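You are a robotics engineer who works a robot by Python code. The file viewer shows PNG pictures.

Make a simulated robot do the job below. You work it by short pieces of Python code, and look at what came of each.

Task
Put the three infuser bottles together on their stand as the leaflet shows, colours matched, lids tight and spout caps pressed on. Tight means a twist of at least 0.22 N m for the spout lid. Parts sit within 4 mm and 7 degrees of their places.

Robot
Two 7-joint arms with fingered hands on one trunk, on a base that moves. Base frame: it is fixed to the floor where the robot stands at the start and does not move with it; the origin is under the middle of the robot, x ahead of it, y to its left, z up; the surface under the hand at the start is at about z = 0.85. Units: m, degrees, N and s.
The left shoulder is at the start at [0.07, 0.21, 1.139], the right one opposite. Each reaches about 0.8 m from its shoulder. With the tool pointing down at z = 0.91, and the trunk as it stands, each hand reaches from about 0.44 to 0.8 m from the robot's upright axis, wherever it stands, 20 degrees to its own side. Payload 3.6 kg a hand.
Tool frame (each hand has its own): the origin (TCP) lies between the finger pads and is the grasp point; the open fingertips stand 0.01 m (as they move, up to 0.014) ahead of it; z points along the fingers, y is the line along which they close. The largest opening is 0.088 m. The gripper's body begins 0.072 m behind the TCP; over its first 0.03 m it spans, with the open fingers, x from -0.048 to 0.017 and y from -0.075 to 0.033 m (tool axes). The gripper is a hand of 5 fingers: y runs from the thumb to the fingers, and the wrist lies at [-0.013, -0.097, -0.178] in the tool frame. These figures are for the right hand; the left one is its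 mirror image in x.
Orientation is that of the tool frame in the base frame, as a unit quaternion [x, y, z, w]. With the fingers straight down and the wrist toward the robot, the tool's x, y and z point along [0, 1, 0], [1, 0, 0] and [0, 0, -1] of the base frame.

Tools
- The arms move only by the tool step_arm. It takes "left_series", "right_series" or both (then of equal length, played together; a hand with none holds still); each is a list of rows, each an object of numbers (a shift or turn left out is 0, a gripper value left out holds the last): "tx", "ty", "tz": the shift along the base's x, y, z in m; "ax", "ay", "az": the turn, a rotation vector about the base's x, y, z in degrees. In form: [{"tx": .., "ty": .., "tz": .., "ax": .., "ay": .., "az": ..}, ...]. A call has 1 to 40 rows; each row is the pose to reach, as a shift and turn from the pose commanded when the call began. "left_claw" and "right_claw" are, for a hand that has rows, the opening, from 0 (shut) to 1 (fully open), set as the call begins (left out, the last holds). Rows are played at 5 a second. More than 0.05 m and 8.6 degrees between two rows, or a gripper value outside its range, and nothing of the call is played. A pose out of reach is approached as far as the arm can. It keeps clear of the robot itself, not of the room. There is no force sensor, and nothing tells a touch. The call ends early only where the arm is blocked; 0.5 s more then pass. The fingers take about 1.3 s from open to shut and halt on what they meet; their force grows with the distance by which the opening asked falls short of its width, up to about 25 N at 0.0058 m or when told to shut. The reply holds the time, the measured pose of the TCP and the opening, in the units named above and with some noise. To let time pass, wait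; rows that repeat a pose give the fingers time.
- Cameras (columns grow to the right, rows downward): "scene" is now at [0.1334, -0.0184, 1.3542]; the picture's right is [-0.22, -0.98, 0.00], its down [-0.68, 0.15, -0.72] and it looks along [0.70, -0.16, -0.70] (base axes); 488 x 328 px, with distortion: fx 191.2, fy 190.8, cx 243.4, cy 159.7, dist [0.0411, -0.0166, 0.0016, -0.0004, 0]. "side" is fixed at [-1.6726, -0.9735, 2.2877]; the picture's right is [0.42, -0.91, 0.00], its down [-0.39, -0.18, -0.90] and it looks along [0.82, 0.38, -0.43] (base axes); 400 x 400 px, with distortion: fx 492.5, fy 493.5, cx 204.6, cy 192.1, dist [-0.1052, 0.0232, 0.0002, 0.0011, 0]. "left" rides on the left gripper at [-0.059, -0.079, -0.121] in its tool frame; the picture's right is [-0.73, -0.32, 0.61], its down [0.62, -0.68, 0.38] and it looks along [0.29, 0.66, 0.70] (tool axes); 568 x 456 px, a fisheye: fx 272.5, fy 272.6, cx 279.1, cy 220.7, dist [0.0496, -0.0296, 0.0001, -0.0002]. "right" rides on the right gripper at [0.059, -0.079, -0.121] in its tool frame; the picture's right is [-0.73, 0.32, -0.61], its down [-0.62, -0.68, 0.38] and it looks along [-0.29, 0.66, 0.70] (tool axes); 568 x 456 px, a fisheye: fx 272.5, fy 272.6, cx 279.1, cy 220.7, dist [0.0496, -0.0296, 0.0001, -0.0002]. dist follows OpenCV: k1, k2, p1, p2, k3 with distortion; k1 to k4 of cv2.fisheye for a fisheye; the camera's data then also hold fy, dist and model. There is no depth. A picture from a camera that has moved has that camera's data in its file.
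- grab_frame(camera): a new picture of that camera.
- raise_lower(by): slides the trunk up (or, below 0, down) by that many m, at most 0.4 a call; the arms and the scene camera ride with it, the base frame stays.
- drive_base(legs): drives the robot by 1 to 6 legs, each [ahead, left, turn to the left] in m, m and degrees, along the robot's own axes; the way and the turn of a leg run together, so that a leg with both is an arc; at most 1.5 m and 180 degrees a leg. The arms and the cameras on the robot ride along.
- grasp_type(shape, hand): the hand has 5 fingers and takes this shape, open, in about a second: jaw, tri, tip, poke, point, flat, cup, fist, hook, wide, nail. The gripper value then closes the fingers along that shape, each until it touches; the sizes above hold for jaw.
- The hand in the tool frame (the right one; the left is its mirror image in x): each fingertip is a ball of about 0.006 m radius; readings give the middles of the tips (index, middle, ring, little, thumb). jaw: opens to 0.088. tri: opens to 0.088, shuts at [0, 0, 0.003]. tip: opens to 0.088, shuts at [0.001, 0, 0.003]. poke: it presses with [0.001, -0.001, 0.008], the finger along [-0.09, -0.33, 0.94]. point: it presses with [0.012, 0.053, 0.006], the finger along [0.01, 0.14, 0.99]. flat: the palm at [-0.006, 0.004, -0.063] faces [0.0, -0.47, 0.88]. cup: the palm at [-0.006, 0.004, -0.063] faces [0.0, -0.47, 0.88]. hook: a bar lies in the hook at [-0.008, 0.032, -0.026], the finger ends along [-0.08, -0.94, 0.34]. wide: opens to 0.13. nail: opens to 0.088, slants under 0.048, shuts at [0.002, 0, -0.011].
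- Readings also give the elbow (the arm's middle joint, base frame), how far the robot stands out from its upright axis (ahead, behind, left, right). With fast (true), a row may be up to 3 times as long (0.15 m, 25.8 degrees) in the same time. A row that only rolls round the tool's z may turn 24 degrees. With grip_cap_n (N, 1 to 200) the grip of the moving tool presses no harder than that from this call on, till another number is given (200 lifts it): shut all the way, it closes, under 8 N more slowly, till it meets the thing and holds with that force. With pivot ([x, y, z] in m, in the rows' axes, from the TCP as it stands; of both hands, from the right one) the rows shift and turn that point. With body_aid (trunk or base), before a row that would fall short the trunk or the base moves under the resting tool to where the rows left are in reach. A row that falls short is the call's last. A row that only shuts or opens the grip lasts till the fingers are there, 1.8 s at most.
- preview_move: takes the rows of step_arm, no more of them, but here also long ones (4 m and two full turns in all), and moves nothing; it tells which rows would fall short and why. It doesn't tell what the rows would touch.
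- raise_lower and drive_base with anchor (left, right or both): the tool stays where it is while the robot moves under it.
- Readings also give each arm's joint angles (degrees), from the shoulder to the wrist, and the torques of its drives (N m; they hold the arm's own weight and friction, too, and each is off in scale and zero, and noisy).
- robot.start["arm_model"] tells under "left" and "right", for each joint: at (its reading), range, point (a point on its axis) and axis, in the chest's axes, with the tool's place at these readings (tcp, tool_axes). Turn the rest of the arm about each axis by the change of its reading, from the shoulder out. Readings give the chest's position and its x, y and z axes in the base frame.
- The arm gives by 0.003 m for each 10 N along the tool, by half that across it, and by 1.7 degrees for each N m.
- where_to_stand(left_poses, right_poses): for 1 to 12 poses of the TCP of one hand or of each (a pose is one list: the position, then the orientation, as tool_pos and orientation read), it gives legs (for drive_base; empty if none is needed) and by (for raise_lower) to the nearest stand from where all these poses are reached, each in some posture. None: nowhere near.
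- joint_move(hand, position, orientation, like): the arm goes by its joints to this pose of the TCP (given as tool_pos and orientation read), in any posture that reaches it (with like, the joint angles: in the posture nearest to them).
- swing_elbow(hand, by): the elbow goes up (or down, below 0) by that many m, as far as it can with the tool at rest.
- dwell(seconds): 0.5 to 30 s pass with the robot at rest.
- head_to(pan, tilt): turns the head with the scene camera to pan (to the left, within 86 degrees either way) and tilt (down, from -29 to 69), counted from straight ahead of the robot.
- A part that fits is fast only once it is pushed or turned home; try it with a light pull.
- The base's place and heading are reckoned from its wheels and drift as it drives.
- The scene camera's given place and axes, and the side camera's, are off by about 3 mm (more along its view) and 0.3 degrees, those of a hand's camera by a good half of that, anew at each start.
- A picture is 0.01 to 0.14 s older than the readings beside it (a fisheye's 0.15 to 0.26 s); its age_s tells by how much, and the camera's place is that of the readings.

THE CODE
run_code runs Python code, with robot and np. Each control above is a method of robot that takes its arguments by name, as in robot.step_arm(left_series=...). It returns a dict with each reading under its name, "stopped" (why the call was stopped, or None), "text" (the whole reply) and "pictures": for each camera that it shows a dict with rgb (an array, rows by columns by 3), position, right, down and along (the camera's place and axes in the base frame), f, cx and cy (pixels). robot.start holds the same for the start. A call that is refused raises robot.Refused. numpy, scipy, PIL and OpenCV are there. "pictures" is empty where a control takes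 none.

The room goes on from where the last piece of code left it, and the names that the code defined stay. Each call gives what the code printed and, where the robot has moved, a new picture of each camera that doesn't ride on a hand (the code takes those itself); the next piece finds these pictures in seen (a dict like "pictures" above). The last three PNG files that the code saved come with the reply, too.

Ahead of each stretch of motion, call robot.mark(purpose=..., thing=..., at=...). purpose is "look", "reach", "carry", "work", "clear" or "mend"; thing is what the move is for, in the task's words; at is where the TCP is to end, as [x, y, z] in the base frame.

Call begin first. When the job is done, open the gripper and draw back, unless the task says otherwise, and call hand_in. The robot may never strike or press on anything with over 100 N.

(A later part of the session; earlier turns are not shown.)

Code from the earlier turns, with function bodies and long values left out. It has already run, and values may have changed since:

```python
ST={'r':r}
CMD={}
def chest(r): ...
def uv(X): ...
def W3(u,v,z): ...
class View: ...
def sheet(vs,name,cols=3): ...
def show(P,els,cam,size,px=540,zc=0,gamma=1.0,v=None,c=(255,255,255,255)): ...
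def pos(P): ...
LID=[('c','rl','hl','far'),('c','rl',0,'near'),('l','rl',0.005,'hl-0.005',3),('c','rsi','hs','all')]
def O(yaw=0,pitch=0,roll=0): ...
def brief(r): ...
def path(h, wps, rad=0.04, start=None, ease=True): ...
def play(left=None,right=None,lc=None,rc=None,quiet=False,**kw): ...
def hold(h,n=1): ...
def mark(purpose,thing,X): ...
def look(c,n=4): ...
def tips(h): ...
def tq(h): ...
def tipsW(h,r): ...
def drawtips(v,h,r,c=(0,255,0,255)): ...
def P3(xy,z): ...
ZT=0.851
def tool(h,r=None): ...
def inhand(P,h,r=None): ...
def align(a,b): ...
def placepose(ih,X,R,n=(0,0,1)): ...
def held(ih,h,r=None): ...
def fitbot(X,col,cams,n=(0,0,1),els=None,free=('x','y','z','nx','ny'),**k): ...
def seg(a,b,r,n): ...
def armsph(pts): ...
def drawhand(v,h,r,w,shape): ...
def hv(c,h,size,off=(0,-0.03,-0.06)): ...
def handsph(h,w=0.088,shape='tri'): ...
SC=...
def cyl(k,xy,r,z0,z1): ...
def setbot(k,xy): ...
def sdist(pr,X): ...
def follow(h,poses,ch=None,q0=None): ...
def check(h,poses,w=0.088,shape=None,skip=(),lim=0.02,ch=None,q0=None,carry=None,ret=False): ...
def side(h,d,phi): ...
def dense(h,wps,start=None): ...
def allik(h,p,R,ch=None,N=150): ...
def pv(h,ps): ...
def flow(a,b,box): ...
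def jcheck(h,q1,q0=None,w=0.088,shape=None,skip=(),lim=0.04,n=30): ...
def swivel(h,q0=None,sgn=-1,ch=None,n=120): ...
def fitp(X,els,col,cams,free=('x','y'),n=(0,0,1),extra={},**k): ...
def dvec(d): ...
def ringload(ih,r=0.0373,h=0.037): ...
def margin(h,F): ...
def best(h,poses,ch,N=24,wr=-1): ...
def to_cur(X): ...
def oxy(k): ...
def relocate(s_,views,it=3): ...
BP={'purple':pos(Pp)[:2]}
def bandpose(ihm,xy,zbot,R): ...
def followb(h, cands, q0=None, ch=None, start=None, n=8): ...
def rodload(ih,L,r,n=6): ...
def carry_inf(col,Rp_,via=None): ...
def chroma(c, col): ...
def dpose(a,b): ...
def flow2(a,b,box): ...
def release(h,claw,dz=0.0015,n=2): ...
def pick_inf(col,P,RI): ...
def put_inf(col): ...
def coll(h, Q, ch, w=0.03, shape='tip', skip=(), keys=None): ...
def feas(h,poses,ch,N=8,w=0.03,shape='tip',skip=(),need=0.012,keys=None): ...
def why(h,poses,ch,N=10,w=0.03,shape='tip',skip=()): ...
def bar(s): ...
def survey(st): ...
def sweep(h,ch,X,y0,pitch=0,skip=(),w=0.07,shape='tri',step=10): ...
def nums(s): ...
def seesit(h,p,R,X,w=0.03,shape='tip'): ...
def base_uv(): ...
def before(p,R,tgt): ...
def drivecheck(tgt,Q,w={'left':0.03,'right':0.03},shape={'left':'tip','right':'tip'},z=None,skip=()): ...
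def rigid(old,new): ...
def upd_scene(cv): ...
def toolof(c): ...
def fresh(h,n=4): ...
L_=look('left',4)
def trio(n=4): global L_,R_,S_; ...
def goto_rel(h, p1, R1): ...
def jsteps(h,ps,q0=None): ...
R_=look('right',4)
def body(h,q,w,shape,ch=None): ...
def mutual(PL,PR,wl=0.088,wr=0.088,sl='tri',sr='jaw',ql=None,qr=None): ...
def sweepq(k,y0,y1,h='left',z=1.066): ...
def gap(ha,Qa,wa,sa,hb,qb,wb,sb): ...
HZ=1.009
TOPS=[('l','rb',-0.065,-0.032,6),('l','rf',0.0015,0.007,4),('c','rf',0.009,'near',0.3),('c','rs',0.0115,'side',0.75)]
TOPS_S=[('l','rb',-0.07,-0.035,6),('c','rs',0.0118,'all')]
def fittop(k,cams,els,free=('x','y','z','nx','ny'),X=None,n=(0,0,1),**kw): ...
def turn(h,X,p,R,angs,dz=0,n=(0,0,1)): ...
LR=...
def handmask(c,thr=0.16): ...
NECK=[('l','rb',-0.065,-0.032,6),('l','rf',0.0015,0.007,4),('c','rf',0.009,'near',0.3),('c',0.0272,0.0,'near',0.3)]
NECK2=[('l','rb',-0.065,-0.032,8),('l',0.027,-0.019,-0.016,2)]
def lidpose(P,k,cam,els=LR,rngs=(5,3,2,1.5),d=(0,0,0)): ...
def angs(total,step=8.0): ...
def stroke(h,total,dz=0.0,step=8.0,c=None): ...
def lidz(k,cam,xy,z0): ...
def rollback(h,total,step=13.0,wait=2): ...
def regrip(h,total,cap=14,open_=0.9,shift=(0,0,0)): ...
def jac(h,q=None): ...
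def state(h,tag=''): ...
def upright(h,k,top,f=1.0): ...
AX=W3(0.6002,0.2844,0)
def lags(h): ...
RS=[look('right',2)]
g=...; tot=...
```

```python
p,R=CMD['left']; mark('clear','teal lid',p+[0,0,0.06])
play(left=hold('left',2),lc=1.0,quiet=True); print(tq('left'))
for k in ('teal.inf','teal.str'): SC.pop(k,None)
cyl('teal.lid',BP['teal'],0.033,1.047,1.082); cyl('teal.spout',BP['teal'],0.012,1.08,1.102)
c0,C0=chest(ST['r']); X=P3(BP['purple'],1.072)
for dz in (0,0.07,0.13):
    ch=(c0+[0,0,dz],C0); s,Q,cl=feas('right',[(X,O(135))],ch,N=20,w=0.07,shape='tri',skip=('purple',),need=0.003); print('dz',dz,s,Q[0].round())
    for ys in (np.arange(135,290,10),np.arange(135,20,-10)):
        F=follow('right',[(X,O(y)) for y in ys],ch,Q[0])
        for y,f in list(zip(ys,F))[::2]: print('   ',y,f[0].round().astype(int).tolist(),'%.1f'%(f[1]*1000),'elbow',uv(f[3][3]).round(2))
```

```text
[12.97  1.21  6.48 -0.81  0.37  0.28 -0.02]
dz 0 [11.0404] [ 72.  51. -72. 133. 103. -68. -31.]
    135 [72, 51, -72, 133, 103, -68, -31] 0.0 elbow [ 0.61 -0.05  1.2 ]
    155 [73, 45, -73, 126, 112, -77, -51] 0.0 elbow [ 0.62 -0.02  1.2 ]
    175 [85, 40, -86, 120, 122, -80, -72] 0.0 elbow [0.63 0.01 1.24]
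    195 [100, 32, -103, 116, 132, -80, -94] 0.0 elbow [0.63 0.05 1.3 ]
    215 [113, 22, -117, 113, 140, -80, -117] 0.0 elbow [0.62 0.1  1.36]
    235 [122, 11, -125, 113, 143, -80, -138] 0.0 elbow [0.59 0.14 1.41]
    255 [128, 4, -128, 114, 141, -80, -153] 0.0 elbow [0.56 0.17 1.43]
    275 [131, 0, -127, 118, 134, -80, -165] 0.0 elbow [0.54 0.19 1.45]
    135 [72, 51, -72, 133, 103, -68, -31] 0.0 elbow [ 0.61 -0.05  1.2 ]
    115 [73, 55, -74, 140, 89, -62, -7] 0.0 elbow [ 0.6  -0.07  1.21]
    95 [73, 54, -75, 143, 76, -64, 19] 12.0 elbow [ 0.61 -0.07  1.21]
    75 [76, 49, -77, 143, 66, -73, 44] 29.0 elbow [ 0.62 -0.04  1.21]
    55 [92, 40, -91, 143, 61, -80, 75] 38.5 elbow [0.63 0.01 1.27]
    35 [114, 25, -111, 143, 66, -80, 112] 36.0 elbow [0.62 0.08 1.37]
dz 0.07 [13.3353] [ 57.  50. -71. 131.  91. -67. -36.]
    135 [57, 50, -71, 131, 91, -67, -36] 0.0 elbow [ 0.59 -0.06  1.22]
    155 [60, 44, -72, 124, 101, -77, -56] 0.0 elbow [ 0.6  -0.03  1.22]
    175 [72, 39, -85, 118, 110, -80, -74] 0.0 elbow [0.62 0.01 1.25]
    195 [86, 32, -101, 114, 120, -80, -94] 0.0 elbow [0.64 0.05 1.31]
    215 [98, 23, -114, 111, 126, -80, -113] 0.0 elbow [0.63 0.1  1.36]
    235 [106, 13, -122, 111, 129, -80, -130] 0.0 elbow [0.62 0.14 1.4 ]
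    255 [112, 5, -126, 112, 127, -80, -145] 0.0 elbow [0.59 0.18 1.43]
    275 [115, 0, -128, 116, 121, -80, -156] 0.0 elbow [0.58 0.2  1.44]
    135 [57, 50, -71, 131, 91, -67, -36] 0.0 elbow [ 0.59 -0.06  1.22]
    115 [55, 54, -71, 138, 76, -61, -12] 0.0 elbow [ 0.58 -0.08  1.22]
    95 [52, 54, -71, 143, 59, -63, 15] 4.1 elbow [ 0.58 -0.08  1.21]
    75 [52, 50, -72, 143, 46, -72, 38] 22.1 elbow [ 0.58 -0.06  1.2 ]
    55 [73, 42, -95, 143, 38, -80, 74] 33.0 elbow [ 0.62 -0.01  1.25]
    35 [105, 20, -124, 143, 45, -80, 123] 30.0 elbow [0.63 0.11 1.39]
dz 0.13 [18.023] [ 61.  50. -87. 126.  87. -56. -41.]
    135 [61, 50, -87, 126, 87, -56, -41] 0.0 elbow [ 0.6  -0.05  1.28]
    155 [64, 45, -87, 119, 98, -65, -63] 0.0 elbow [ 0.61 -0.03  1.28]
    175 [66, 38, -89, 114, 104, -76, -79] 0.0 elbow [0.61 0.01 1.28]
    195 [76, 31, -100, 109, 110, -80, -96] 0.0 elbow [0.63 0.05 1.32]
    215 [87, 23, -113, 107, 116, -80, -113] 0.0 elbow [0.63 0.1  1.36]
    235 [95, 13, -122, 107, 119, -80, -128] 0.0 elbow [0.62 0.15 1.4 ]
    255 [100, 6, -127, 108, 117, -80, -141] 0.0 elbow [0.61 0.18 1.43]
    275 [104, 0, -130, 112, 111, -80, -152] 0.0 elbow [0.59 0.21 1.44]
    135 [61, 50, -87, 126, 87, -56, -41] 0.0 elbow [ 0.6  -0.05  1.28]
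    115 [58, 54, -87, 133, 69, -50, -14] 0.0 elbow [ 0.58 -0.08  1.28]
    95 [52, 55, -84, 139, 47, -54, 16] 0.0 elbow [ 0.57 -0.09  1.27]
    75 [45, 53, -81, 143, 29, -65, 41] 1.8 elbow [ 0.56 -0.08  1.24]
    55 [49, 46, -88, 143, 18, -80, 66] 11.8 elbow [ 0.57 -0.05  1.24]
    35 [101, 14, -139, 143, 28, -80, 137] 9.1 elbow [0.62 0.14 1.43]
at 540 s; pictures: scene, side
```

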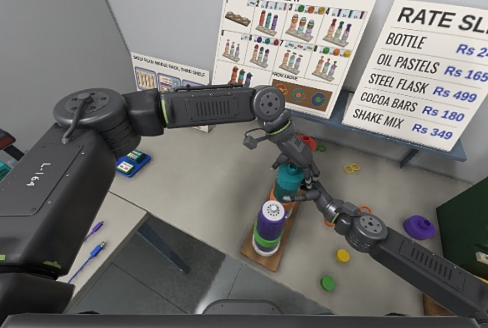

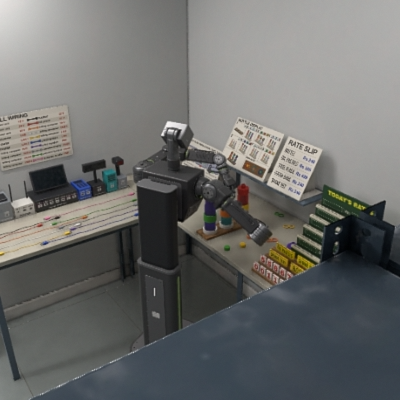

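```python
S_=look('scene',6)
PLd=fitp(P3(oxy('lid_purple'),ZT),LID,'purple',[S_],rngs=(3,2,1.5))
GLd=P3(oxy('lid_purple'),ZT+0.0205); RLd=O(-12)
b,Rb=CMD['right']; p,R=CMD['left']
PR=[(b,Rb)]*2+path('right',[(b-dvec(102)*0.08+[0,0,0.005],side('right',102,76),0.025),(W3(0.68,0.06,1.0),O(8,0,25)),(GLd+[0,0,0.075],RLd),(GLd+[0,0,0.047],RLd,0.025)],rad=0.04)
check('right',PR+[(GLd,RLd)],shape='jaw',skip=('lid_purple',),lim=0.03); jsteps('right',PR); print(pv('right',PR))
for dp,ph in ((-102,80),(-108,80),(-108,75)):
    Rh=side('left',dp,ph); H=P3(BP['purple'],HZ+0.001)-Rh.apply([0,0,0.002]); pre=H-dvec(dp)*0.068+[0,0,0.008]
    PL=path('left',[(p+[0,0,0.075],O(-78),0.022),(W3(0.57,0.41,1.13),O(-45,0,-25)),(pre+W3(0,0.02,0.02),O(-25,0,-62)),(pre,Rh)],rad=0.03)
    q=check('left',PL,shape='tri',lim=0.03); jsteps('left',PL); check('left',path('left',[(H,Rh,0.02)],start=(pre,Rh)),q0=q,shape='jaw',lim=0.03)
mutual(PL,PR); print(pv('left',PL))
```

```text
x=0.5816(0.1) y=-0.4657(0.1) n [102] e 0.12 
  at [ 0.7355 -0.1189  0.851 ] tilt [0. 0.]
right 19 rows; ik fails [] q end [-59, 76, 26, 105, 29, -41, 76] | teal:tip 1@0, red.band:finger 6@0, red:finger 6@0, table:tip 11@18, teal.band:tip 15@0, grack1:finger 17@16, teal.neck:thumb 22@0, red.neck:finger 23@2, grack2:palm 23@16, teal.lid:thumb 26@0, red.ridge:finger 26@0, red.lid:finger 27@2
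  jstep [1, 0, 4, 9, 10, 11, 19, 66, 9, 8, 7, 6, 4, 4, 4, 4, 5, 2] margin (1.0105493348296335, 1)
every row is in reach
left 18 rows; ik fails [] q end [50, 50, -84, 111, 156, -27, -21] | teal.lid:thumb 8@0, teal.spout:curl 10@0, teal.neck:tip 16@0
  jstep [2, 6, 6, 7, 5, 4, 4, 4, 4, 3, 4, 5, 5, 6, 6, 7, 8, 3] margin (7.792800683226005, 5)
left 5 rows; ik fails [] q end [49, 44, -89, 116, 152, -15, -20] | purple.band:tip 7@4, purple:tip 11@4, teal.band:finger 19@4, teal:finger 21@4, purple.neck:finger 25@4
left 18 rows; ik fails [] q end [53, 47, -85, 105, 156, -35, -20] | teal.lid:thumb 8@0, teal.spout:curl 10@0, teal.neck:tip 16@0
  jstep [2, 6, 6, 7, 5, 4, 4, 4, 4, 3, 4, 4, 5, 5, 6, 7, 7, 3] margin (8.0009987674336, 5)
left 5 rows; ik fails [] q end [52, 42, -90, 112, 152, -22, -19] | purple.band:tip 7@4, purple:tip 11@4, teal.band:finger 15@4, teal:finger 18@4, purple.neck:finger 25@4, teal.neck:finger 28@3, teal.lid:finger 29@3
left 17 rows; ik fails [] q end [57, 48, -88, 108, 151, -31, -17] | teal.lid:thumb 8@0, teal.spout:curl 10@0, teal.neck:tip 16@0
  jstep [2, 6, 6, 7, 5, 4, 4, 4, 4, 3, 4, 5, 5, 6, 7, 7, 3] margin (12.53013209591191, 5)
left 5 rows; ik fails [] q end [57, 43, -94, 114, 147, -19, -14] | purple.band:tip 8@4, purple:tip 11@4, teal.band:finger 15@4, teal:finger 18@3, purple.neck:finger 22@4, teal.neck:finger 26@3, teal.lid:finger 27@3
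  arms apart 40 mm ('tip', 'palm', 0)
every row is in reach
at 540 s; pictures: scene, side
```

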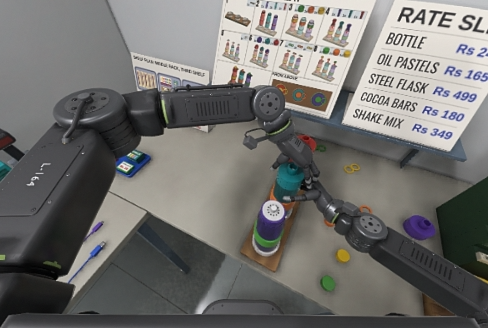

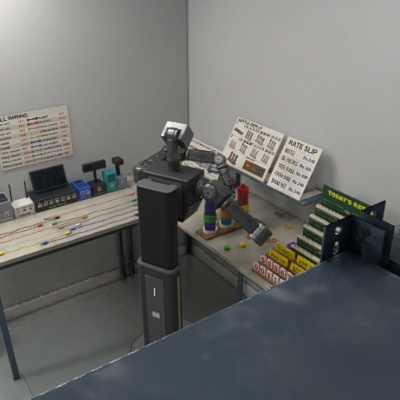

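```python
def cost(h,ps,q0=None):
    F=follow(h,ps,q0=q0); Q=np.array([ST['r'][h+'_joint angles'] if q0 is None else q0]+[f[0] for f in F]); d=abs(np.diff(Q,axis=0)).max(1)
    return (999 if any(f[1]>0.002 or f[2]>1 for f in F) else 0)+d.max(),round(margin(h,F)[0]),len(ps),Q[-1].round().astype(int).tolist()
b1=b+W3(-0.008,0,0)
for y2,r2,y3,r3 in ((30,55,15,15),(35,50,20,10),(25,60,25,20),(35,60,30,20),(25,45,5,10)):
    PR=[(b,Rb)]*2+path('right',[(b1-dvec(102)*0.012,Rb,0.006),(b1-dvec(102)*0.075+[0,0,0.005],side('right',106,76),0.025),(W3(0.65,0.13,1.01),O(y2,0,r2)),(W3(0.70,0.0,0.99),O(y3,0,r3)),(GLd+[0,0,0.075],RLd),(GLd+[0,0,0.047],RLd,0.025)],rad=0.04)
    print((y2,r2,y3,r3),cost('right',PR)); check('right',PR[2:]+[(GLd,RLd)],w=0.08,shape='jaw',skip=('lid_purple',),lim=0.02)
```

```text
(30, 55, 15, 15) (np.float64(13.352727326874984), 1, 21, [-62, 70, 39, 111, 37, -49, 63])
right 20 rows; ik fails [] q end [-57, 74, 25, 105, 30, -42, 73] | teal:tip -1@0, teal.band:tip 8@1, red.band:finger 9@0, red:finger 10@0, table:tip 11@19, grack1:finger 18@17
(35, 50, 20, 10) (np.float64(11.843169703305705), 1, 22, [-60, 69, 39, 111, 37, -50, 62])
right 21 rows; ik fails [] q end [-55, 73, 24, 105, 30, -42, 72] | teal:tip -1@0, teal.band:tip 8@1, red.band:finger 9@0, red:finger 10@0, table:tip 11@20, grack1:finger 18@18
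(25, 60, 25, 20) (np.float64(11.074688175356028), 1, 21, [-61, 69, 39, 111, 37, -49, 62])
right 20 rows; ik fails [] q end [-56, 74, 24, 105, 30, -42, 73] | teal:tip -1@0, teal.band:tip 8@1, red.band:finger 9@0, red:finger 10@0, table:tip 11@19, grack1:finger 18@17
(35, 60, 30, 20) (np.float64(10.765986078278104), 1, 22, [-61, 69, 39, 111, 37, -49, 62])
right 21 rows; ik fails [] q end [-56, 74, 24, 105, 30, -42, 73] | teal:tip -1@0, teal.band:tip 8@1, red.band:finger 9@0, red:finger 10@0, table:tip 11@20, grack1:finger 18@18
(25, 45, 5, 10) (np.float64(19.362525236594777), 1, 21, [-63, 70, 40, 111, 37, -49, 64])
right 20 rows; ik fails [] q end [-59, 75, 26, 105, 30, -41, 75] | teal:tip -1@0, teal.band:tip 8@1, red.band:finger 9@0, red:finger 10@0, table:tip 11@19, grack1:finger 18@17
at 540 s; pictures: none, as the robot has not moved
```

```python
HV=GLd+[0,0,0.047]
Qs,mg,pts=allik('right',HV,RLd,N=200); sel=[]
for q,m in zip(Qs,mg):
    if q[5]<0 and abs(q[4])<100 and all(abs(q[0]-s[0])>18 for s in sel): sel.append(q)
TBp=P3(BP['purple'],1.084+0.02)
def carryp(y1=60,y2=140,yend=245):
    return path('right',[(GLd,RLd,0.02),(GLd+[0,0,0.05],O(-5),0.025),(W3(0.68,0.03,1.08),O(y1)),(W3(0.56,0.18,1.135),O(y2)),(TBp+[0,0,0.028],O(yend-25)),(TBp,O(yend),0.008)],rad=0.05,start=(HV,RLd))
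for q in sorted(sel,key=lambda q:q[0]):
    print(q.round().astype(int).tolist(),cost('right',carryp(),q))
```

```text
[-50, 138, -34, 111, -24, -31, -169] (np.float64(1017.9445895849395), 1, 37, [-5, 146, 25, 143, -163, -63, -171])
[-26, 116, -34, 111, 9, -27, 135] (np.float64(1009.2010373643093), 1, 37, [-59, 146, 64, 130, -49, 80, 43])
[-6, 107, -44, 111, 22, -30, 111] (np.float64(1009.2010373643092), 1, 37, [-59, 146, 64, 130, -49, 80, 43])
[18, 103, -62, 111, 29, -34, 97] (np.float64(1009.2010373643092), 1, 37, [-59, 146, 64, 130, -49, 80, 43])
[54, 101, -92, 111, 33, -38, 86] (np.float64(16.300381753822194), 1, 37, [135, 4, -131, 113, 151, -80, -153])
[72, 101, -107, 111, 35, -40, 81] (np.float64(13.370442769028202), 1, 37, [135, 4, -131, 113, 151, -80, -153])
[95, 104, -125, 111, 36, -43, 74] (np.float64(13.824265110206476), 1, 37, [135, 4, -131, 113, 151, -80, -153])
[115, 109, -139, 111, 37, -48, 65] (np.float64(12.386788509318158), 1, 37, [135, 4, -131, 113, 151, -80, -153])
[160, 145, -143, 111, 29, -74, 22] (np.float64(8.188790249149633), 1, 37, [135, 4, -131, 113, 151, -80, -153])
at 540 s; pictures: none, as the robot has not moved
```

```python
PR=[(b,Rb)]*3+path('right',[(b1-dvec(102)*0.012,Rb,0.006),(b1-dvec(102)*0.085+[0,0,0.01],side('right',104,76),0.025)],rad=0.01)
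q0=check('right',PR[3:],w=0.08,shape='jaw',lim=0.02)
for q in sel:
    if 45<q[0]<100: print(q.round()); jcheck('right',q,q0,w=0.08,shape='jaw',lim=0.05)
dp=-106; Rh=side('left',dp,77); H=P3(BP['purple'],HZ+0.001)-Rh.apply([0,0,0.002]); pre=H-dvec(dp)*0.068+[0,0,0.008]
PL=path('left',[(p+[0,0,0.075],O(-78),0.022),(W3(0.57,0.41,1.13),O(-45,0,-25)),(pre+W3(0,0.02,0.02),O(-25,0,-62)),(pre,Rh)],rad=0.03)
ql=check('left',PL,shape='tri',lim=0.03); mutual(PL,PR,wr=0.08)
qh=check('left',path('left',[(H,Rh,0.02)],start=(pre,Rh)),q0=ql,shape='jaw',lim=0.03)
SWp=[f[0] for f in follow('right',[(P3(BP['purple'],1.068),O(y)) for y in np.arange(262,105,-10)],q0=[128,4,-128,114,141,-80,-153])]
print(gap('right',SWp,0.08,'tri','left',qh,0.064,'jaw'),coll('right',np.array(SWp),chest(ST['r']),0.08,'tri',skip=('purple',)))
```

```text
right 6 rows; ik fails [] q end [-35, 61, 4, 126, 137, -11, -8] | teal:tip -1@0, teal.band:tip 7@1, red.band:finger 9@0, red:finger 10@0
[ 54. 101. -92. 111.  33. -38.  86.]
path [[0.62, 0.2, 1.02], [0.6, 0.23, 0.99], [0.6, 0.21, 0.95], [0.63, 0.16, 0.91], [0.67, 0.07, 0.9], [0.71, -0.03, 0.9]]
lid_purple:tip -1@27, teal.band:tip 9@7, teal:tip 14@7, grack1:finger 18@29, teal.ridge:tip 18@9, table:tip 20@20, grack2:palm 24@29, cap_orange:tip 25@16, red.band:finger 37@7, red:finger 38@3, board:tip 43@12, red.ridge:finger 43@10, teal.neck:tip 45@3, teal.soc:tip 46@11, teal.lid:tip 47@3, red.lid:tip 49@1, red.neck:finger 49@2
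[  72.  101. -107.  111.   35.  -40.   81.]
path [[0.62, 0.2, 1.02], [0.6, 0.23, 0.99], [0.6, 0.22, 0.96], [0.63, 0.16, 0.92], [0.68, 0.07, 0.91], [0.72, -0.03, 0.91]]
teal.band:tip 0@7, lid_purple:tip 3@27, teal:tip 6@7, teal.ridge:tip 15@10, grack1:finger 18@29, grack2:palm 24@29, table:tip 32@19, red.band:finger 33@8, red:finger 35@6, cap_orange:tip 38@16, red.ridge:finger 39@10, teal.neck:tip 39@4, teal.lid:tip 42@3, board:tip 45@12, red.lid:finger 46@3, teal.soc:tip 46@10, red.neck:finger 46@2
[  95.  104. -125.  111.   36.  -43.   74.]
path [[0.62, 0.2, 1.02], [0.6, 0.24, 1.0], [0.6, 0.22, 0.96], [0.64, 0.16, 0.93], [0.7, 0.06, 0.92], [0.73, -0.05, 0.92]]
teal.band:tip -5@8, teal:tip -1@7, lid_purple:tip 9@28, teal.ridge:tip 15@9, grack1:finger 18@29, grack2:palm 24@29, red.band:finger 29@9, teal.neck:tip 31@4, red:finger 31@5, red.ridge:finger 35@9, teal.lid:tip 35@3, red.lid:finger 41@3, red.neck:finger 41@4
left 17 rows; ik fails [] q end [54, 49, -86, 109, 153, -30, -18] | teal.lid:thumb 8@0, teal.spout:curl 10@0, teal.neck:tip 17@0
  arms apart 40 mm ('tip', 'palm', 0)
left 5 rows; ik fails [] q end [54, 43, -92, 115, 149, -18, -16] | purple.band:tip 7@4, purple:tip 11@4, teal.band:finger 17@4, teal:finger 19@4, purple.neck:finger 23@4, teal.neck:finger 28@3, teal.lid:finger 29@3
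(0.023, 'tip', 'palm') (array([0.0781, 0.0709, 0.0637, 0.056 , 0.0482, 0.0411, 0.0351, 0.0307, 0.0284, 0.0285, 0.0309, 0.0353, 0.0413, 0.0485, 0.0512, 0.0483]), array(['teal.lid', 'teal.lid', 'teal.lid', 'teal.lid', 'teal.lid', 'teal.lid', 'teal.lid', 'teal.lid', 'teal.lid', 'teal.lid', 'teal.lid', 'teal.lid',
       'teal.lid', 'teal.lid', 'teal.lid', 'teal.lid'], dtype=object))
at 540 s; pictures: none, as the robot has not moved
```

```python
HV2=GLd+[0,0,0.06]
PR=[(b,Rb)]*3+path('right',[(b1-dvec(102)*0.012,Rb,0.006),(b1-dvec(102)*0.075+[0,0,0.005],side('right',106,76),0.025),(W3(0.65,0.12,1.015),O(28,0,55)),(W3(0.67,0.05,1.02),O(25,0,32))],rad=0.03)
q0=check('right',PR[3:],w=0.08,shape='jaw',lim=0.02); print(cost('right',PR))
QL=[]
for q in sel:
    if 45<q[0]<100:
        q=follow('right',[(HV2,RLd)],q0=q)[0][0]; QL.append(q); print(q.round()); jcheck('right',q,q0,w=0.08,shape='jaw',lim=0.06)
```

```text
right 12 rows; ik fails [] q end [-65, 67, 54, 121, 100, -42, 11] | teal:tip -1@0, teal.band:tip 8@1, red.band:finger 9@0, red:finger 10@0
(np.float64(11.407164735526788), 1, 15, [-65, 67, 54, 121, 100, -42, 11])
[ 54. 102. -90. 112.  36. -39.  83.]
path [[0.67, 0.05, 1.02], [0.67, 0.09, 0.98], [0.68, 0.11, 0.96], [0.7, 0.09, 0.94], [0.73, 0.03, 0.93], [0.74, -0.05, 0.93]]
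grack1:finger 18@29, lid_purple:tip 20@29, grack2:palm 23@29
[  73.  103. -105.  112.   37.  -41.   78.]
path [[0.67, 0.05, 1.02], [0.67, 0.1, 0.99], [0.69, 0.12, 0.96], [0.71, 0.09, 0.95], [0.74, 0.02, 0.95], [0.75, -0.06, 0.94]]
grack1:finger 18@29, lid_purple:tip 20@29, grack2:palm 23@29
[  95.  105. -122.  112.   39.  -45.   71.]
path [[0.67, 0.05, 1.02], [0.68, 0.11, 0.99], [0.69, 0.12, 0.97], [0.72, 0.08, 0.96], [0.75, 0.01, 0.97], [0.75, -0.08, 0.96]]
grack1:finger 18@29, lid_purple:tip 20@29, grack2:palm 23@29, leaflet:palm 48@21, shelf:palm 53@21
at 540 s; pictures: none, as the robot has not moved
```

```python
mutual(PL,PR,wr=0.08)
mark('reach','purple lid, and the purple bottle to hold it',GLd)
play(left=PL,right=PR,rc=0.9)
q0=np.array(ST['r']['right_joint angles']); qlike=follow('right',[(HV2,RLd)],q0=(QL[0]+QL[1])/2)[0][0]; jcheck('right',qlike,w=0.08,shape='jaw',lim=0.05)
```

```text
arms apart 40 mm ('tip', 'palm', 0)
t 544.2 stopped None base uv [0.177 0.218] 25.6 chest z 1.2575
  left [0.5016 0.3631 1.0179] yaw/pitch/roll -14.6 -1.2 -77.0 w 0.088 tri q [ 50  49 -80 110 146 -31 -12] err [-2.2  2.2 -0.5] 0.3
  right [0.6688 0.051  1.0215] yaw/pitch/roll 25.1 0.1 32.0 w 0.0787 jaw q [-52  61  47 122  95 -51  13] err [-1.2  1.   1.5] 0.1
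path [[0.67, 0.05, 1.02], [0.68, 0.11, 0.99], [0.69, 0.13, 0.97], [0.71, 0.1, 0.95], [0.74, 0.04, 0.94], [0.75, -0.05, 0.94]]
grack1:finger 18@29, lid_purple:tip 20@29, grack2:palm 23@29
at 544 s; pictures: scene, side
```

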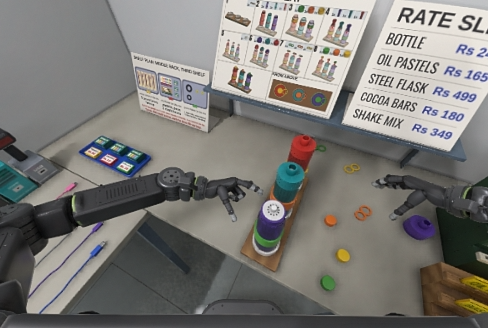

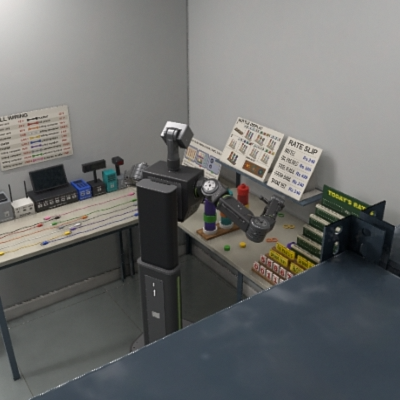

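```python
ST['r']=robot.grasp_type(shape='tri',hand='right'); ST['r']=robot.grasp_type(shape='jaw',hand='left')
def jmove(h,p,R,like):
    r=robot.joint_move(hand=h,position=[float(x) for x in p],orientation=[float(x) for x in R.as_quat()],like=[float(x) for x in like]); ST['r']=r; CMD[h]=[np.array(p),R]; brief(r); return r
jmove('right',HV2,RLd,qlike)
trio(); fresh('left'); fresh('right')
PLd=fitp(pos(PLd),LID,'purple',[R_],rngs=(4,2,1.5))
PT=fittop('purple',[S_,L_],[TOPS_S,TOPS],rngs=(4,2,1.5)); PB=fittop('purple',[S_,L_],NECK2[:1],free=('x','y'),rngs=(4,2,1.5))
sheet([drawtips(show(PLd,LID,R_,0.2,520,zc=0.02),'right',ST['r']),drawtips(show(PT,TOPS,L_,0.25,520,zc=-0.03),'left',ST['r']),show(PT,TOPS_S,S_,0.3,520,zc=-0.03)],'v.png')
```

```text
t 549.8 stopped None base uv [0.177 0.218] 25.6 chest z 1.2603
  left [0.5017 0.3628 1.018 ] yaw/pitch/roll -14.9 -0.8 -77.0 w 0.0878 jaw q [ 49  49 -80 110 146 -31 -12] err [-2.1  1.9 -0.4] 0.3
  right [ 0.7348 -0.1189  0.9308] yaw/pitch/roll -12.1 -0.1 0.4 w 0.0857 tri q [ 11 106 -56 112  29 -32 100] err [-0.4 -0.8 -0.7] 0.4
x=0.5807(0.2) y=-0.4667(0.2) n [82] e 0.52 
  at [ 0.7353 -0.1202  0.851 ] tilt [0. 0.]
x=0.5684(0.1) y=0.0168(0.2) z=1.0638(0.2) nx=-0.0036(3.2) ny=-0.0368(8.3) n [25, 29] e 0.20 
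  at [0.4865 0.2946 1.0638] tilt [ 0.9 -1.9]
x=0.5685(0.2) y=0.0190(0.5) n [0, 4] e 0.07 
  at [0.4854 0.2965 1.066 ] tilt [0. 0.]
at 550 s; pictures: scene, side, v.png
```

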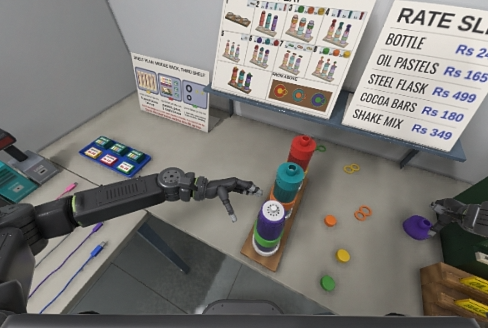

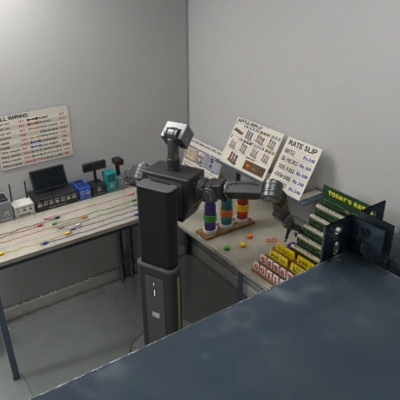

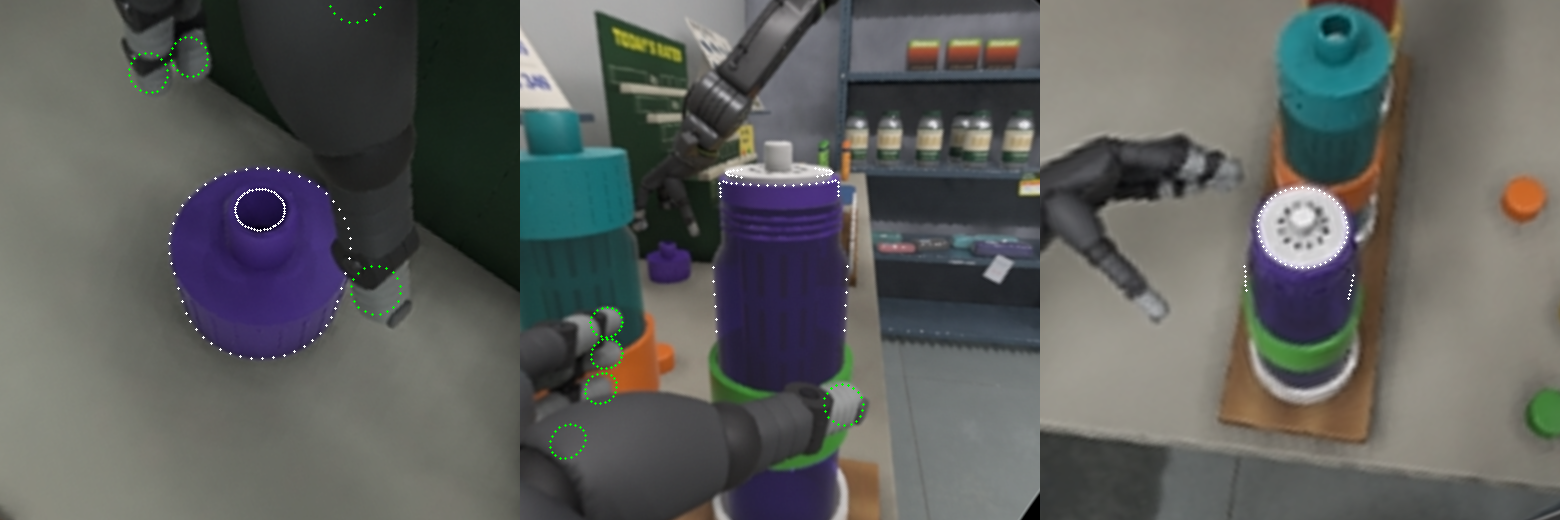

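```python
BP['purple']=W3(0.4859,0.2942,0)[:2]
GLd=W3(0.7353,-0.1195,ZT+0.0205); H=P3(BP['purple'],HZ+0.001)-Rh.apply([0,0,0.002])+W3(-0.0004,0,0)
PR=path('right',[(GLd+W3(0.0008,0.0003,-0.0008),RLd,0.018)]); PL=path('left',[(H+W3(0.0015,-0.0012,0),Rh,0.022)])
check('right',PR,shape='tri',skip=('lid_purple',),lim=0.03)
play(left=PL,right=PR)
pl,_=fresh('left'); pr,_=fresh('right'); el,er=H-pl,GLd-pr; print(uv(el),uv(er))
assert np.linalg.norm(el)<0.004 and np.linalg.norm(er)<0.004
a,Ra=CMD['left']; b,Rb=CMD['right']
play(left=[(a+0.7*el,Ra)]*4,right=[(b+0.7*er,Rb)]*4,lc=0,rc=0,grip_cap_n=13)
print(tips('right')[[0,1,4]]); print(tips('left')[:,1])
trio(); fresh('left'); fresh('right')
PLd=fitp(pos(PLd),LID[:3],'purple',[R_],rngs=(4,2,1.5))
yc=(tips('left')[:2,1].mean()+tips('left')[4,1])/2; sh=tool('left')[1].apply([0,yc,0])*1.4
PT=fittop('purple',[S_,L_],[TOPS_S,TOPS],X=P3(BP['purple'],1.065)+sh,n=sh/0.197+[0,0,1],rngs=(6,3,2,1.5))
sheet([drawtips(show(PLd,LID,R_,0.13,520,zc=0.02),'right',ST['r']),show(PT,TOPS,L_,0.13,520,zc=-0.02),show(PT,TOPS_S,S_,0.16,520,zc=-0.02)],'v.png')
```

```text
right 5 rows; ik fails [] q end [10, 95, -58, 104, 21, -33, 103] | table:tip 11@4, grack1:palm 22@4, grack2:palm 23@0
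t 551.4 stopped None base uv [0.177 0.218] 25.6 chest z 1.2596
  left [0.4851 0.2953 1.0101] yaw/pitch/roll -14.9 -0.8 -77.0 w 0.0878 jaw q [ 49  44 -86 116 136 -19  -4] err [-2.5  0.5 -0.3] 0.3
  right [ 0.7366 -0.1208  0.8704] yaw/pitch/roll -12.1 -0.0 0.0 w 0.0857 tri q [ 11  96 -59 105  20 -33 103] err [ 0.5 -1.6 -0.3] 0.1
[0.0019 0.0001 0.0006] [-0.0003  0.002  -0.0006]
t 552.7 stopped None base uv [0.177 0.218] 25.6 chest z 1.2596
  left [0.4871 0.2958 1.0106] yaw/pitch/roll -15.1 -0.7 -76.9 w 0.0605 jaw q [ 49  43 -86 115 136 -19  -4] err [-1.8  0.9 -0.2] 0.3
  right [ 0.736  -0.1184  0.8698] yaw/pitch/roll -12.1 -0.0 0.0 w 0.0602 tri q [ 11  96 -59 105  20 -33 103] err [ 0.1 -0.6 -0.5] 0.1
[[ 0.0069  0.0343  0.0026]
 [-0.0067  0.0351  0.0028]
 [-0.0004 -0.0402  0.002 ]]
[ 0.034   0.0347  0.0327  0.0355 -0.0405]
x=0.5797(0.1) y=-0.4639(0.1) n [31] e 0.20 
  at [ 0.7329 -0.1183  0.851 ] tilt [0. 0.]
x=0.5665(0.2) y=0.0186(0.4) z=1.0657(0.3) nx=0.0066(4.7) ny=-0.0118(13.0) n [29, 20] e 0.31 
  at [0.4839 0.2952 1.0657] tilt [ 0.7 -0.4]
at 553 s; pictures: scene, side, v.png
```

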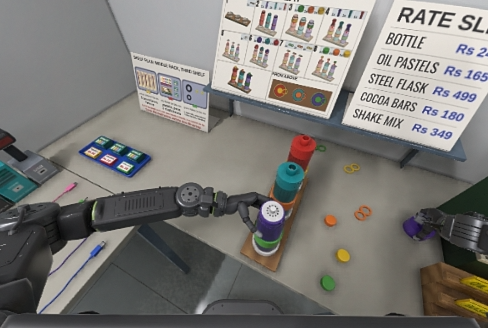

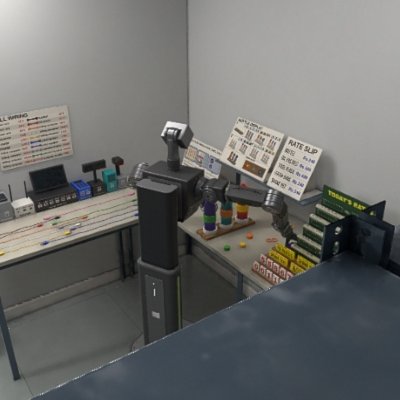

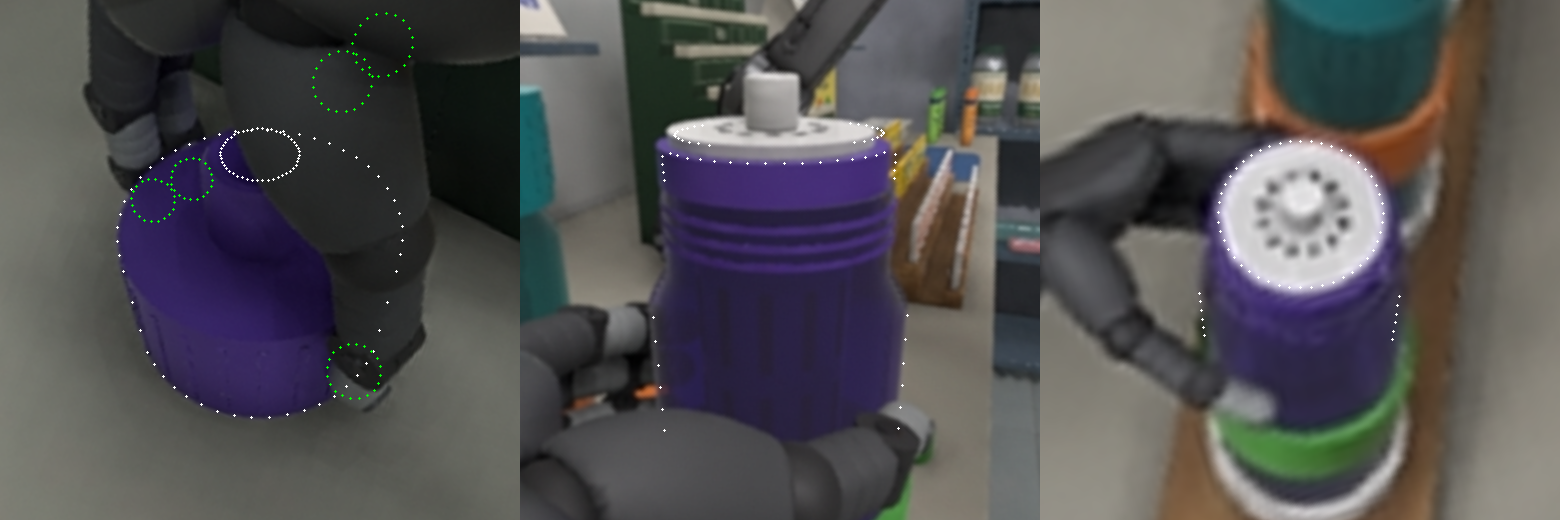

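```python
ih=inhand(PLd,'right'); print(ih); ih=(np.array([0.0003,-0.0026,ih[0][2]]),np.array([0,0,-1.]))
SC.pop('lid_purple',None); p0,R0c=CMD['right']
TB=W3(0.4848,0.2945,1.084)
def carry2(w1,w2,yend=245):
    pt,Rt=placepose(ih,TB,O(yend))
    return path('right',[(p0+[0,0,0.045],O(-5),0.025),(W3(*w1[:3]),O(w1[3])),(W3(*w2[:3]),O(w2[3])),(pt+[0,0,0.028],O(yend-30)),(pt,Rt,0.008)],rad=0.05)
load=(np.array([ih[0]+[0.026*np.cos(a),0.026*np.sin(a),-z] for a in np.arange(10)*np.pi/5 for z in (0.007,0.027)]),np.full(20,0.007))
for w1,w2 in (((0.68,0.03,1.08,60),(0.56,0.18,1.135,140)),((0.70,0.10,1.0,30),(0.60,0.18,1.135,110)),((0.70,0.12,0.98,45),(0.58,0.18,1.135,130)),((0.68,0.14,1.0,70),(0.55,0.2,1.135,140))):
    ps=carry2(w1,w2); print(w1,w2,cost('right',ps)); check('right',ps,w=0.065,shape='tri',carry=load,skip=('purple.str',),lim=0.03); print('   ',pv('right',ps))
```

```text
(array([-0.0014, -0.0043,  0.018 ]), array([-0.0027,  0.0008, -1.    ]))
(0.68, 0.03, 1.08, 60) (0.56, 0.18, 1.135, 140) (np.float64(1010.2841852353545), 1, 35, [-59, 146, 64, 130, -50, 80, 43])
right 35 rows; ik fails [28, 29, 30, 31, 32, 33, 34] q end [-59, 146, 64, 130, -50, 80, 43] | purple.inf:load 10@34, table:load 14@0, purple.neck:load 19@34, grack1:palm 24@0
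    right hand would fall short: row 25, 29, 30, 31, 32, 33, 34, 35 (row 25: joint 4 at its end (1 is at the shoulder); short by 0.012 m and 283.0 degrees; another posture of the arm reaches the last pose; with body_aid the robot looks for a place from which the rows are in reach)
(0.7, 0.1, 1.0, 30) (0.6, 0.18, 1.135, 110) (np.float64(1012.3697729044412), 1, 36, [-59, 146, 64, 130, 130, -80, -137])
right 36 rows; ik fails [29, 30, 31, 32, 33, 34, 35] q end [-59, 146, 64, 130, 130, -80, -137] | purple.inf:load 10@35, table:load 14@0, purple.neck:load 19@35, grack1:palm 24@0
    right hand would fall short: row 26, 30, 31, 32, 33, 34, 35, 36 (row 26: joint 4 at its end (1 is at the shoulder); short by 0.011 m and 275.0 degrees; another posture of the arm reaches the last pose; with body_aid the robot looks for a place from which the rows are in reach)
(0.7, 0.12, 0.98, 45) (0.58, 0.18, 1.135, 130) (np.float64(16.475604208707423), 1, 35, [134, 5, -130, 114, 150, -80, -152])
right 35 rows; ik fails [] q end [134, 5, -130, 114, 150, -80, -152] | purple.inf:load 10@34, table:load 14@0, purple.neck:load 19@34, grack1:palm 24@0
    right hand would fall short: row 25 (row 25: joint 4 at its end (1 is at the shoulder); short by 0.011 m and 278.0 degrees; another posture of the arm reaches the last pose; with body_aid the robot looks for a place from which the rows are in reach)
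(0.68, 0.14, 1.0, 70) (0.55, 0.2, 1.135, 140) (np.float64(1010.0274916305618), 1, 35, [-59, 146, 64, 130, -50, 80, 43])
right 35 rows; ik fails [28, 29, 30, 31, 32, 33, 34] q end [-59, 146, 64, 130, -50, 80, 43] | purple.inf:load 10@34, table:load 14@0, purple.neck:load 19@34, grack1:palm 24@0
    right hand would fall short: row 25, 29, 30, 31, 32, 33, 34, 35 (row 25: joint 4 at its end (1 is at the shoulder); short by 0.01 m and 284.0 degrees; another posture of the arm reaches the last pose; with body_aid the robot looks for a place from which the rows are in reach)
at 553 s; pictures: scene, side
```

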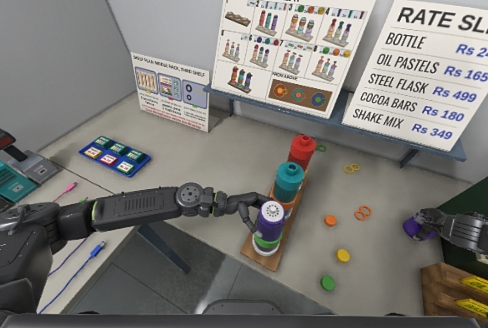

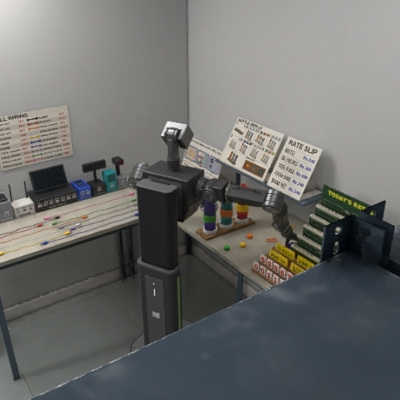

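```python
def rows_of(h,poses):
    p0,R0_=CMD[h]; out=[]; last=np.zeros(3)
    for p,R in poses:
        d=np.array(p)-p0; a=np.degrees((R*R0_.inv()).as_rotvec()); n=np.linalg.norm(a)
        if n>90:
            a2=a*(n-360)/n
            if np.linalg.norm(a2-last)<np.linalg.norm(a-last): a=a2
        last=a; out.append(dict(tx=float(d[0]),ty=float(d[1]),tz=float(d[2]),ax=float(a[0]),ay=float(a[1]),az=float(a[2])))
    return out
for w1,w2 in (((0.70,0.12,0.98,45),(0.58,0.18,1.135,130)),((0.71,0.13,0.97,45),(0.60,0.19,1.135,135)),((0.72,0.12,0.97,55),(0.62,0.19,1.135,140))):
    ps=carry2(w1,w2); print(w1,w2,cost('right',ps)); check('right',ps,w=0.065,shape='tri',carry=load,skip=('purple.str',),lim=0.04); print('   ',pv('right',ps))
    print([f[0].round().astype(int).tolist() for f in follow('right',ps)[::4]])
pt,Rt=ps[-1]
print(pv('right',ps+path('right',[(pt-[0,0,0.03],Rt)],start=(pt,Rt))+turn('right',TB,pt-[0,0,0.03],Rt,-np.arange(0,136,8))))
```

```text
(0.7, 0.12, 0.98, 45) (0.58, 0.18, 1.135, 130) (np.float64(16.475604208707423), 1, 35, [134, 5, -130, 114, 150, -80, -152])
right 35 rows; ik fails [] q end [134, 5, -130, 114, 150, -80, -152] | purple.inf:load 10@34, table:load 14@0, purple.neck:load 19@34, grack1:palm 24@0, grack2:palm 34@1, teal.lid:load 40@24
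    every row is in reach
[[11, 98, -59, 106, 22, -31, 101], [4, 103, -43, 120, 33, -27, 75], [-5, 86, -12, 126, 64, -43, 20], [7, 82, -11, 127, 93, -57, -20], [34, 72, -23, 125, 109, -80, -40], [91, 69, -82, 123, 128, -80, -63], [113, 51, -108, 119, 140, -80, -87], [125, 28, -122, 115, 151, -80, -115], [134, 8, -130, 113, 154, -80, -145]]
(0.71, 0.13, 0.97, 45) (0.6, 0.19, 1.135, 135) (np.float64(16.070232556087092), 1, 35, [134, 5, -130, 114, 150, -80, -152])
right 35 rows; ik fails [] q end [134, 5, -130, 114, 150, -80, -152] | purple.inf:load 10@34, table:load 14@0, purple.neck:load 19@34, grack1:palm 24@0, teal.spout:load 33@24, grack2:palm 34@1, teal.lid:load 35@24
    every row is in reach
[[11, 98, -59, 106, 22, -31, 101], [4, 101, -42, 119, 34, -28, 72], [8, 81, -23, 123, 63, -47, 18], [19, 78, -22, 123, 91, -59, -20], [40, 70, -31, 120, 108, -80, -43], [96, 67, -88, 118, 129, -80, -67], [116, 50, -112, 116, 142, -80, -91], [126, 27, -123, 114, 152, -80, -117], [134, 8, -130, 113, 154, -80, -145]]
(0.72, 0.12, 0.97, 55) (0.62, 0.19, 1.135, 140) (np.float64(1027.9407780231804), 1, 35, [-59, 146, 64, 130, 130, -80, -137])
right 35 rows; ik fails [27, 28, 29, 30, 31, 32, 33, 34] q end [-59, 146, 64, 130, 130, -80, -137] | purple.inf:load 10@34, table:load 14@0, purple.neck:load 19@34, grack1:palm 24@0, teal.spout:load 27@24, teal.lid:load 33@25, grack2:palm 34@1
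    every row is in reach
[[11, 98, -59, 106, 22, -31, 101], [2, 103, -43, 116, 34, -23, 73], [-34, 107, 1, 117, 67, -18, 27], [-38, 107, 17, 117, 116, -32, -37], [-42, 111, 32, 114, 135, -53, -66], [-46, 121, 43, 112, 146, -69, -86], [-52, 135, 52, 113, 149, -77, -101], [-59, 146, 63, 118, 146, -80, -112], [-60, 146, 66, 127, 135, -80, -129]]
every row is in reach
at 553 s; pictures: scene, side
```

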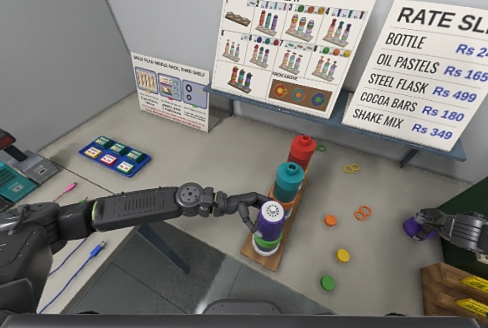

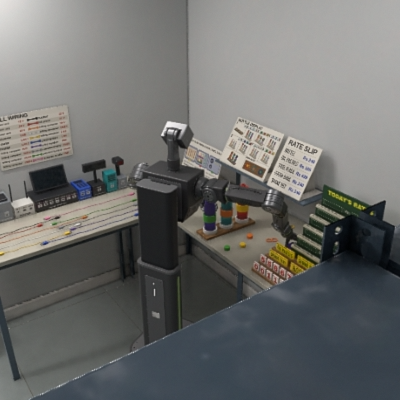

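```python
ps=carry2((0.71,0.14,0.955,40),(0.60,0.19,1.135,132)); print(cost('right',ps)); check('right',ps,w=0.065,shape='tri',carry=load,skip=('purple.str',),lim=0.04); t=pv('right',ps); print(t); mutual(hold('left'),ps,wl=0.064,wr=0.065,sl='jaw',sr='tri')
assert 'every row' in t and cost('right',ps)[0]<30
pt,Rt=ps[-1]; mark('carry','purple lid',pt-[0,0,0.029])
play(right=ps); print(tips('right')[[0,1,4]],tips('left')[:,1])
trio(); fresh('left'); fresh('right'); X,n=held(ih,'right'); print(uv(X),uv(n))
P_a=fitp(X,LR,'purple',[L_],free=('x','y','z','nx','ny'),n=n,rngs=(6,3,2,1.5))
P_n=fittop('purple',[L_],NECK,X=W3(0.4848,0.2945,1.0657),rngs=(5,3,2,1.5))
sheet([show(P_n,NECK,c,0.13,v=show(P_a,LR,c,0.13,540,zc=0.0),c=(0,255,0,255)) for c in (S_,L_,R_)],'v.png'); print(uv(L_['position']),uv(R_['position']))
```

```text
(np.float64(14.950904642142298), 1, 36, [134, 5, -130, 114, 150, -80, -152])
right 36 rows; ik fails [] q end [134, 5, -130, 114, 150, -80, -152] | purple.inf:load 10@35, table:load 13@0, purple.neck:load 19@35, grack1:palm 24@0, teal.spout:load 34@25, grack2:palm 34@1, teal.lid:tip 35@17
every row is in reach
  arms apart 57 mm ('palm', 'tip', 35)
t 561.5 stopped None base uv [0.177 0.218] 25.6 chest z 1.2598
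  left [0.4863 0.2993 1.0115] yaw/pitch/roll -15.1 -0.8 -76.9 w 0.0595 jaw q [ 48  43 -85 116 134 -20  -3] err [-2.6  4.3  0.7] 0.2
  right [0.485  0.2919 1.101 ] yaw/pitch/roll -115.2 0.2 0.1 w 0.0589 tri q [ 133    6 -129  115  149  -81 -150] err [ 1.6 -0.4 -1. ] 0.3
[[ 0.0074  0.0335  0.0023]
 [-0.0065  0.0339  0.0024]
 [-0.0002 -0.0375  0.0037]] [ 0.034   0.0357  0.0334  0.0335 -0.0369]
[0.4852 0.2951 1.0842] [0.0021 0.0025 1.    ]
x=0.5671(0.2) y=0.0198(0.3) z=1.0813(0.1) nx=-0.0172(4.1) ny=-0.0109(3.9) n [60] e 0.30 
  at [0.4838 0.2965 1.0813] tilt [-0.6 -1. ]
x=0.5702(0.3) y=0.0252(0.8) z=1.0685(0.4) nx=-0.0240(3.8) ny=0.0485(11.7) n [35] e 0.24 
  at [0.4838 0.3027 1.0685] tilt [-2.6  1.7]
[0.4376 0.423  1.0956] [0.5699 0.3418 1.2212]
at 561 s; pictures: scene, side, v.png
```

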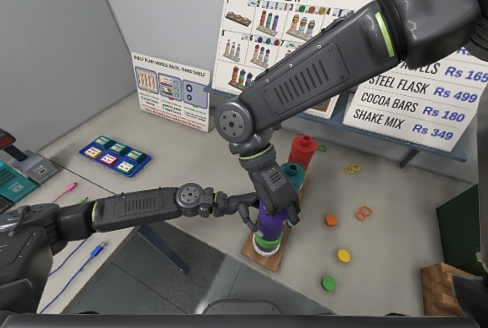

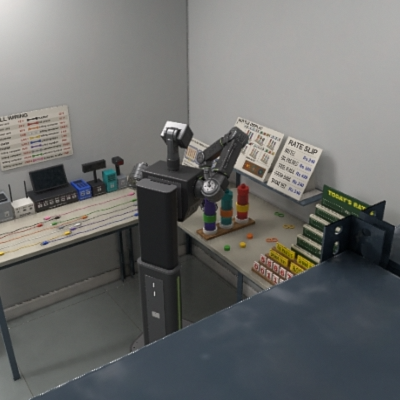

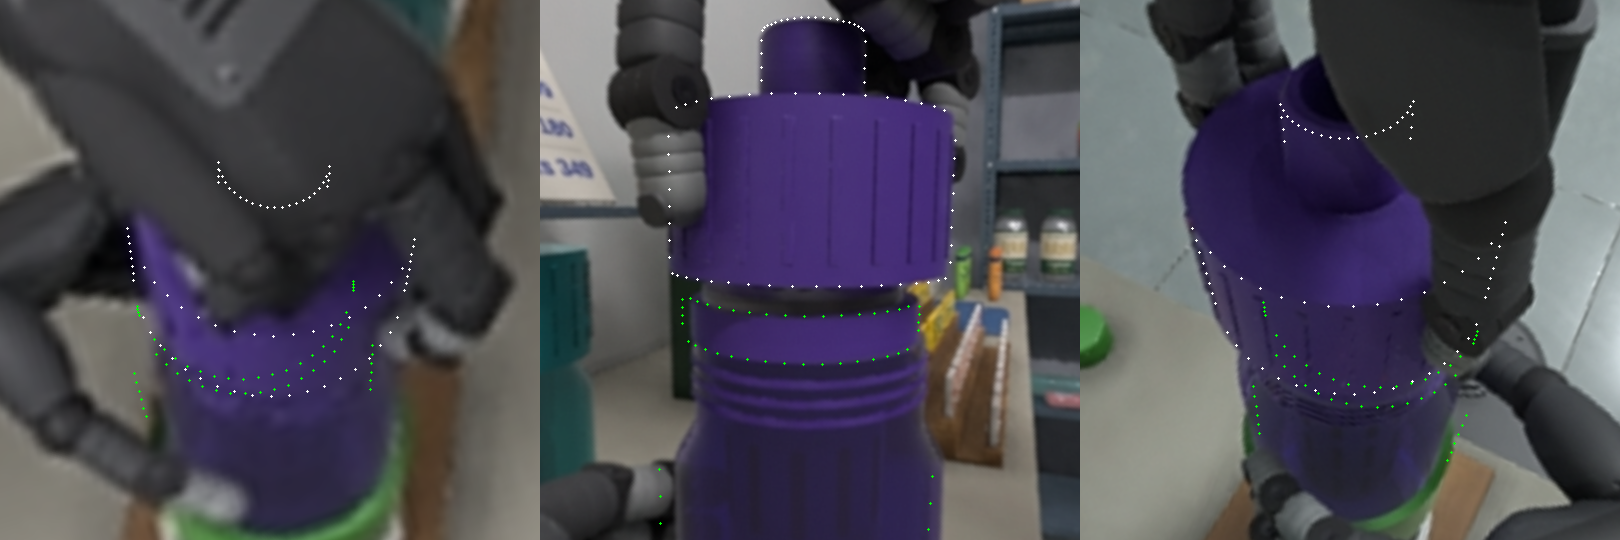

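```python
def boost(c,g=0.6):
    c=dict(c); c['rgb']=(255*(c['rgb']/255.)**g).astype(np.uint8); c.pop('_f',None); return c
Lb,Sb,Rb_=boost(L_),boost(S_),boost(R_)
BODY=[('l','rb',-0.062,-0.032,8)]; NK=BODY+[('l',0.0268,-0.0205,-0.0165,3),('c',0.0272,0.0,'near',0.3),('l','rf',0.001,0.005,3)]
P_n=fitp(W3(0.4845,0.2948,1.0657),[NK,BODY],None,[Lb,Sb],free=('x','y','z'),rngs=(3,2,1.5))
P_m=fitp(W3(0.4845,0.2948,1.0657),[NK,BODY],None,[Lb,Sb],free=('x','y','z','nx','ny'),rngs=(3,2,1.5))
sheet([show(P_n,e,c,0.13,v=show(P_a,LR[:2],c,0.13,540,zc=-0.01),c=(0,255,0,255)) for c,e in ((Sb,BODY),(Lb,NK),(Rb_,NK))],'v.png')
```

```text
x=0.5674(0.1) y=0.0204(0.3) z=1.0659(0.1) n [42, 11] e 0.30 
  at [0.4838 0.2971 1.0659] tilt [0. 0.]
x=0.5672(0.2) y=0.0188(0.6) z=1.0655(0.5) nx=0.0094(3.8) ny=0.0018(12.9) n [42, 16] e 0.29 
  at [0.4844 0.2957 1.0655] tilt [0.4 0.4]
at 561 s; pictures: v.png
```

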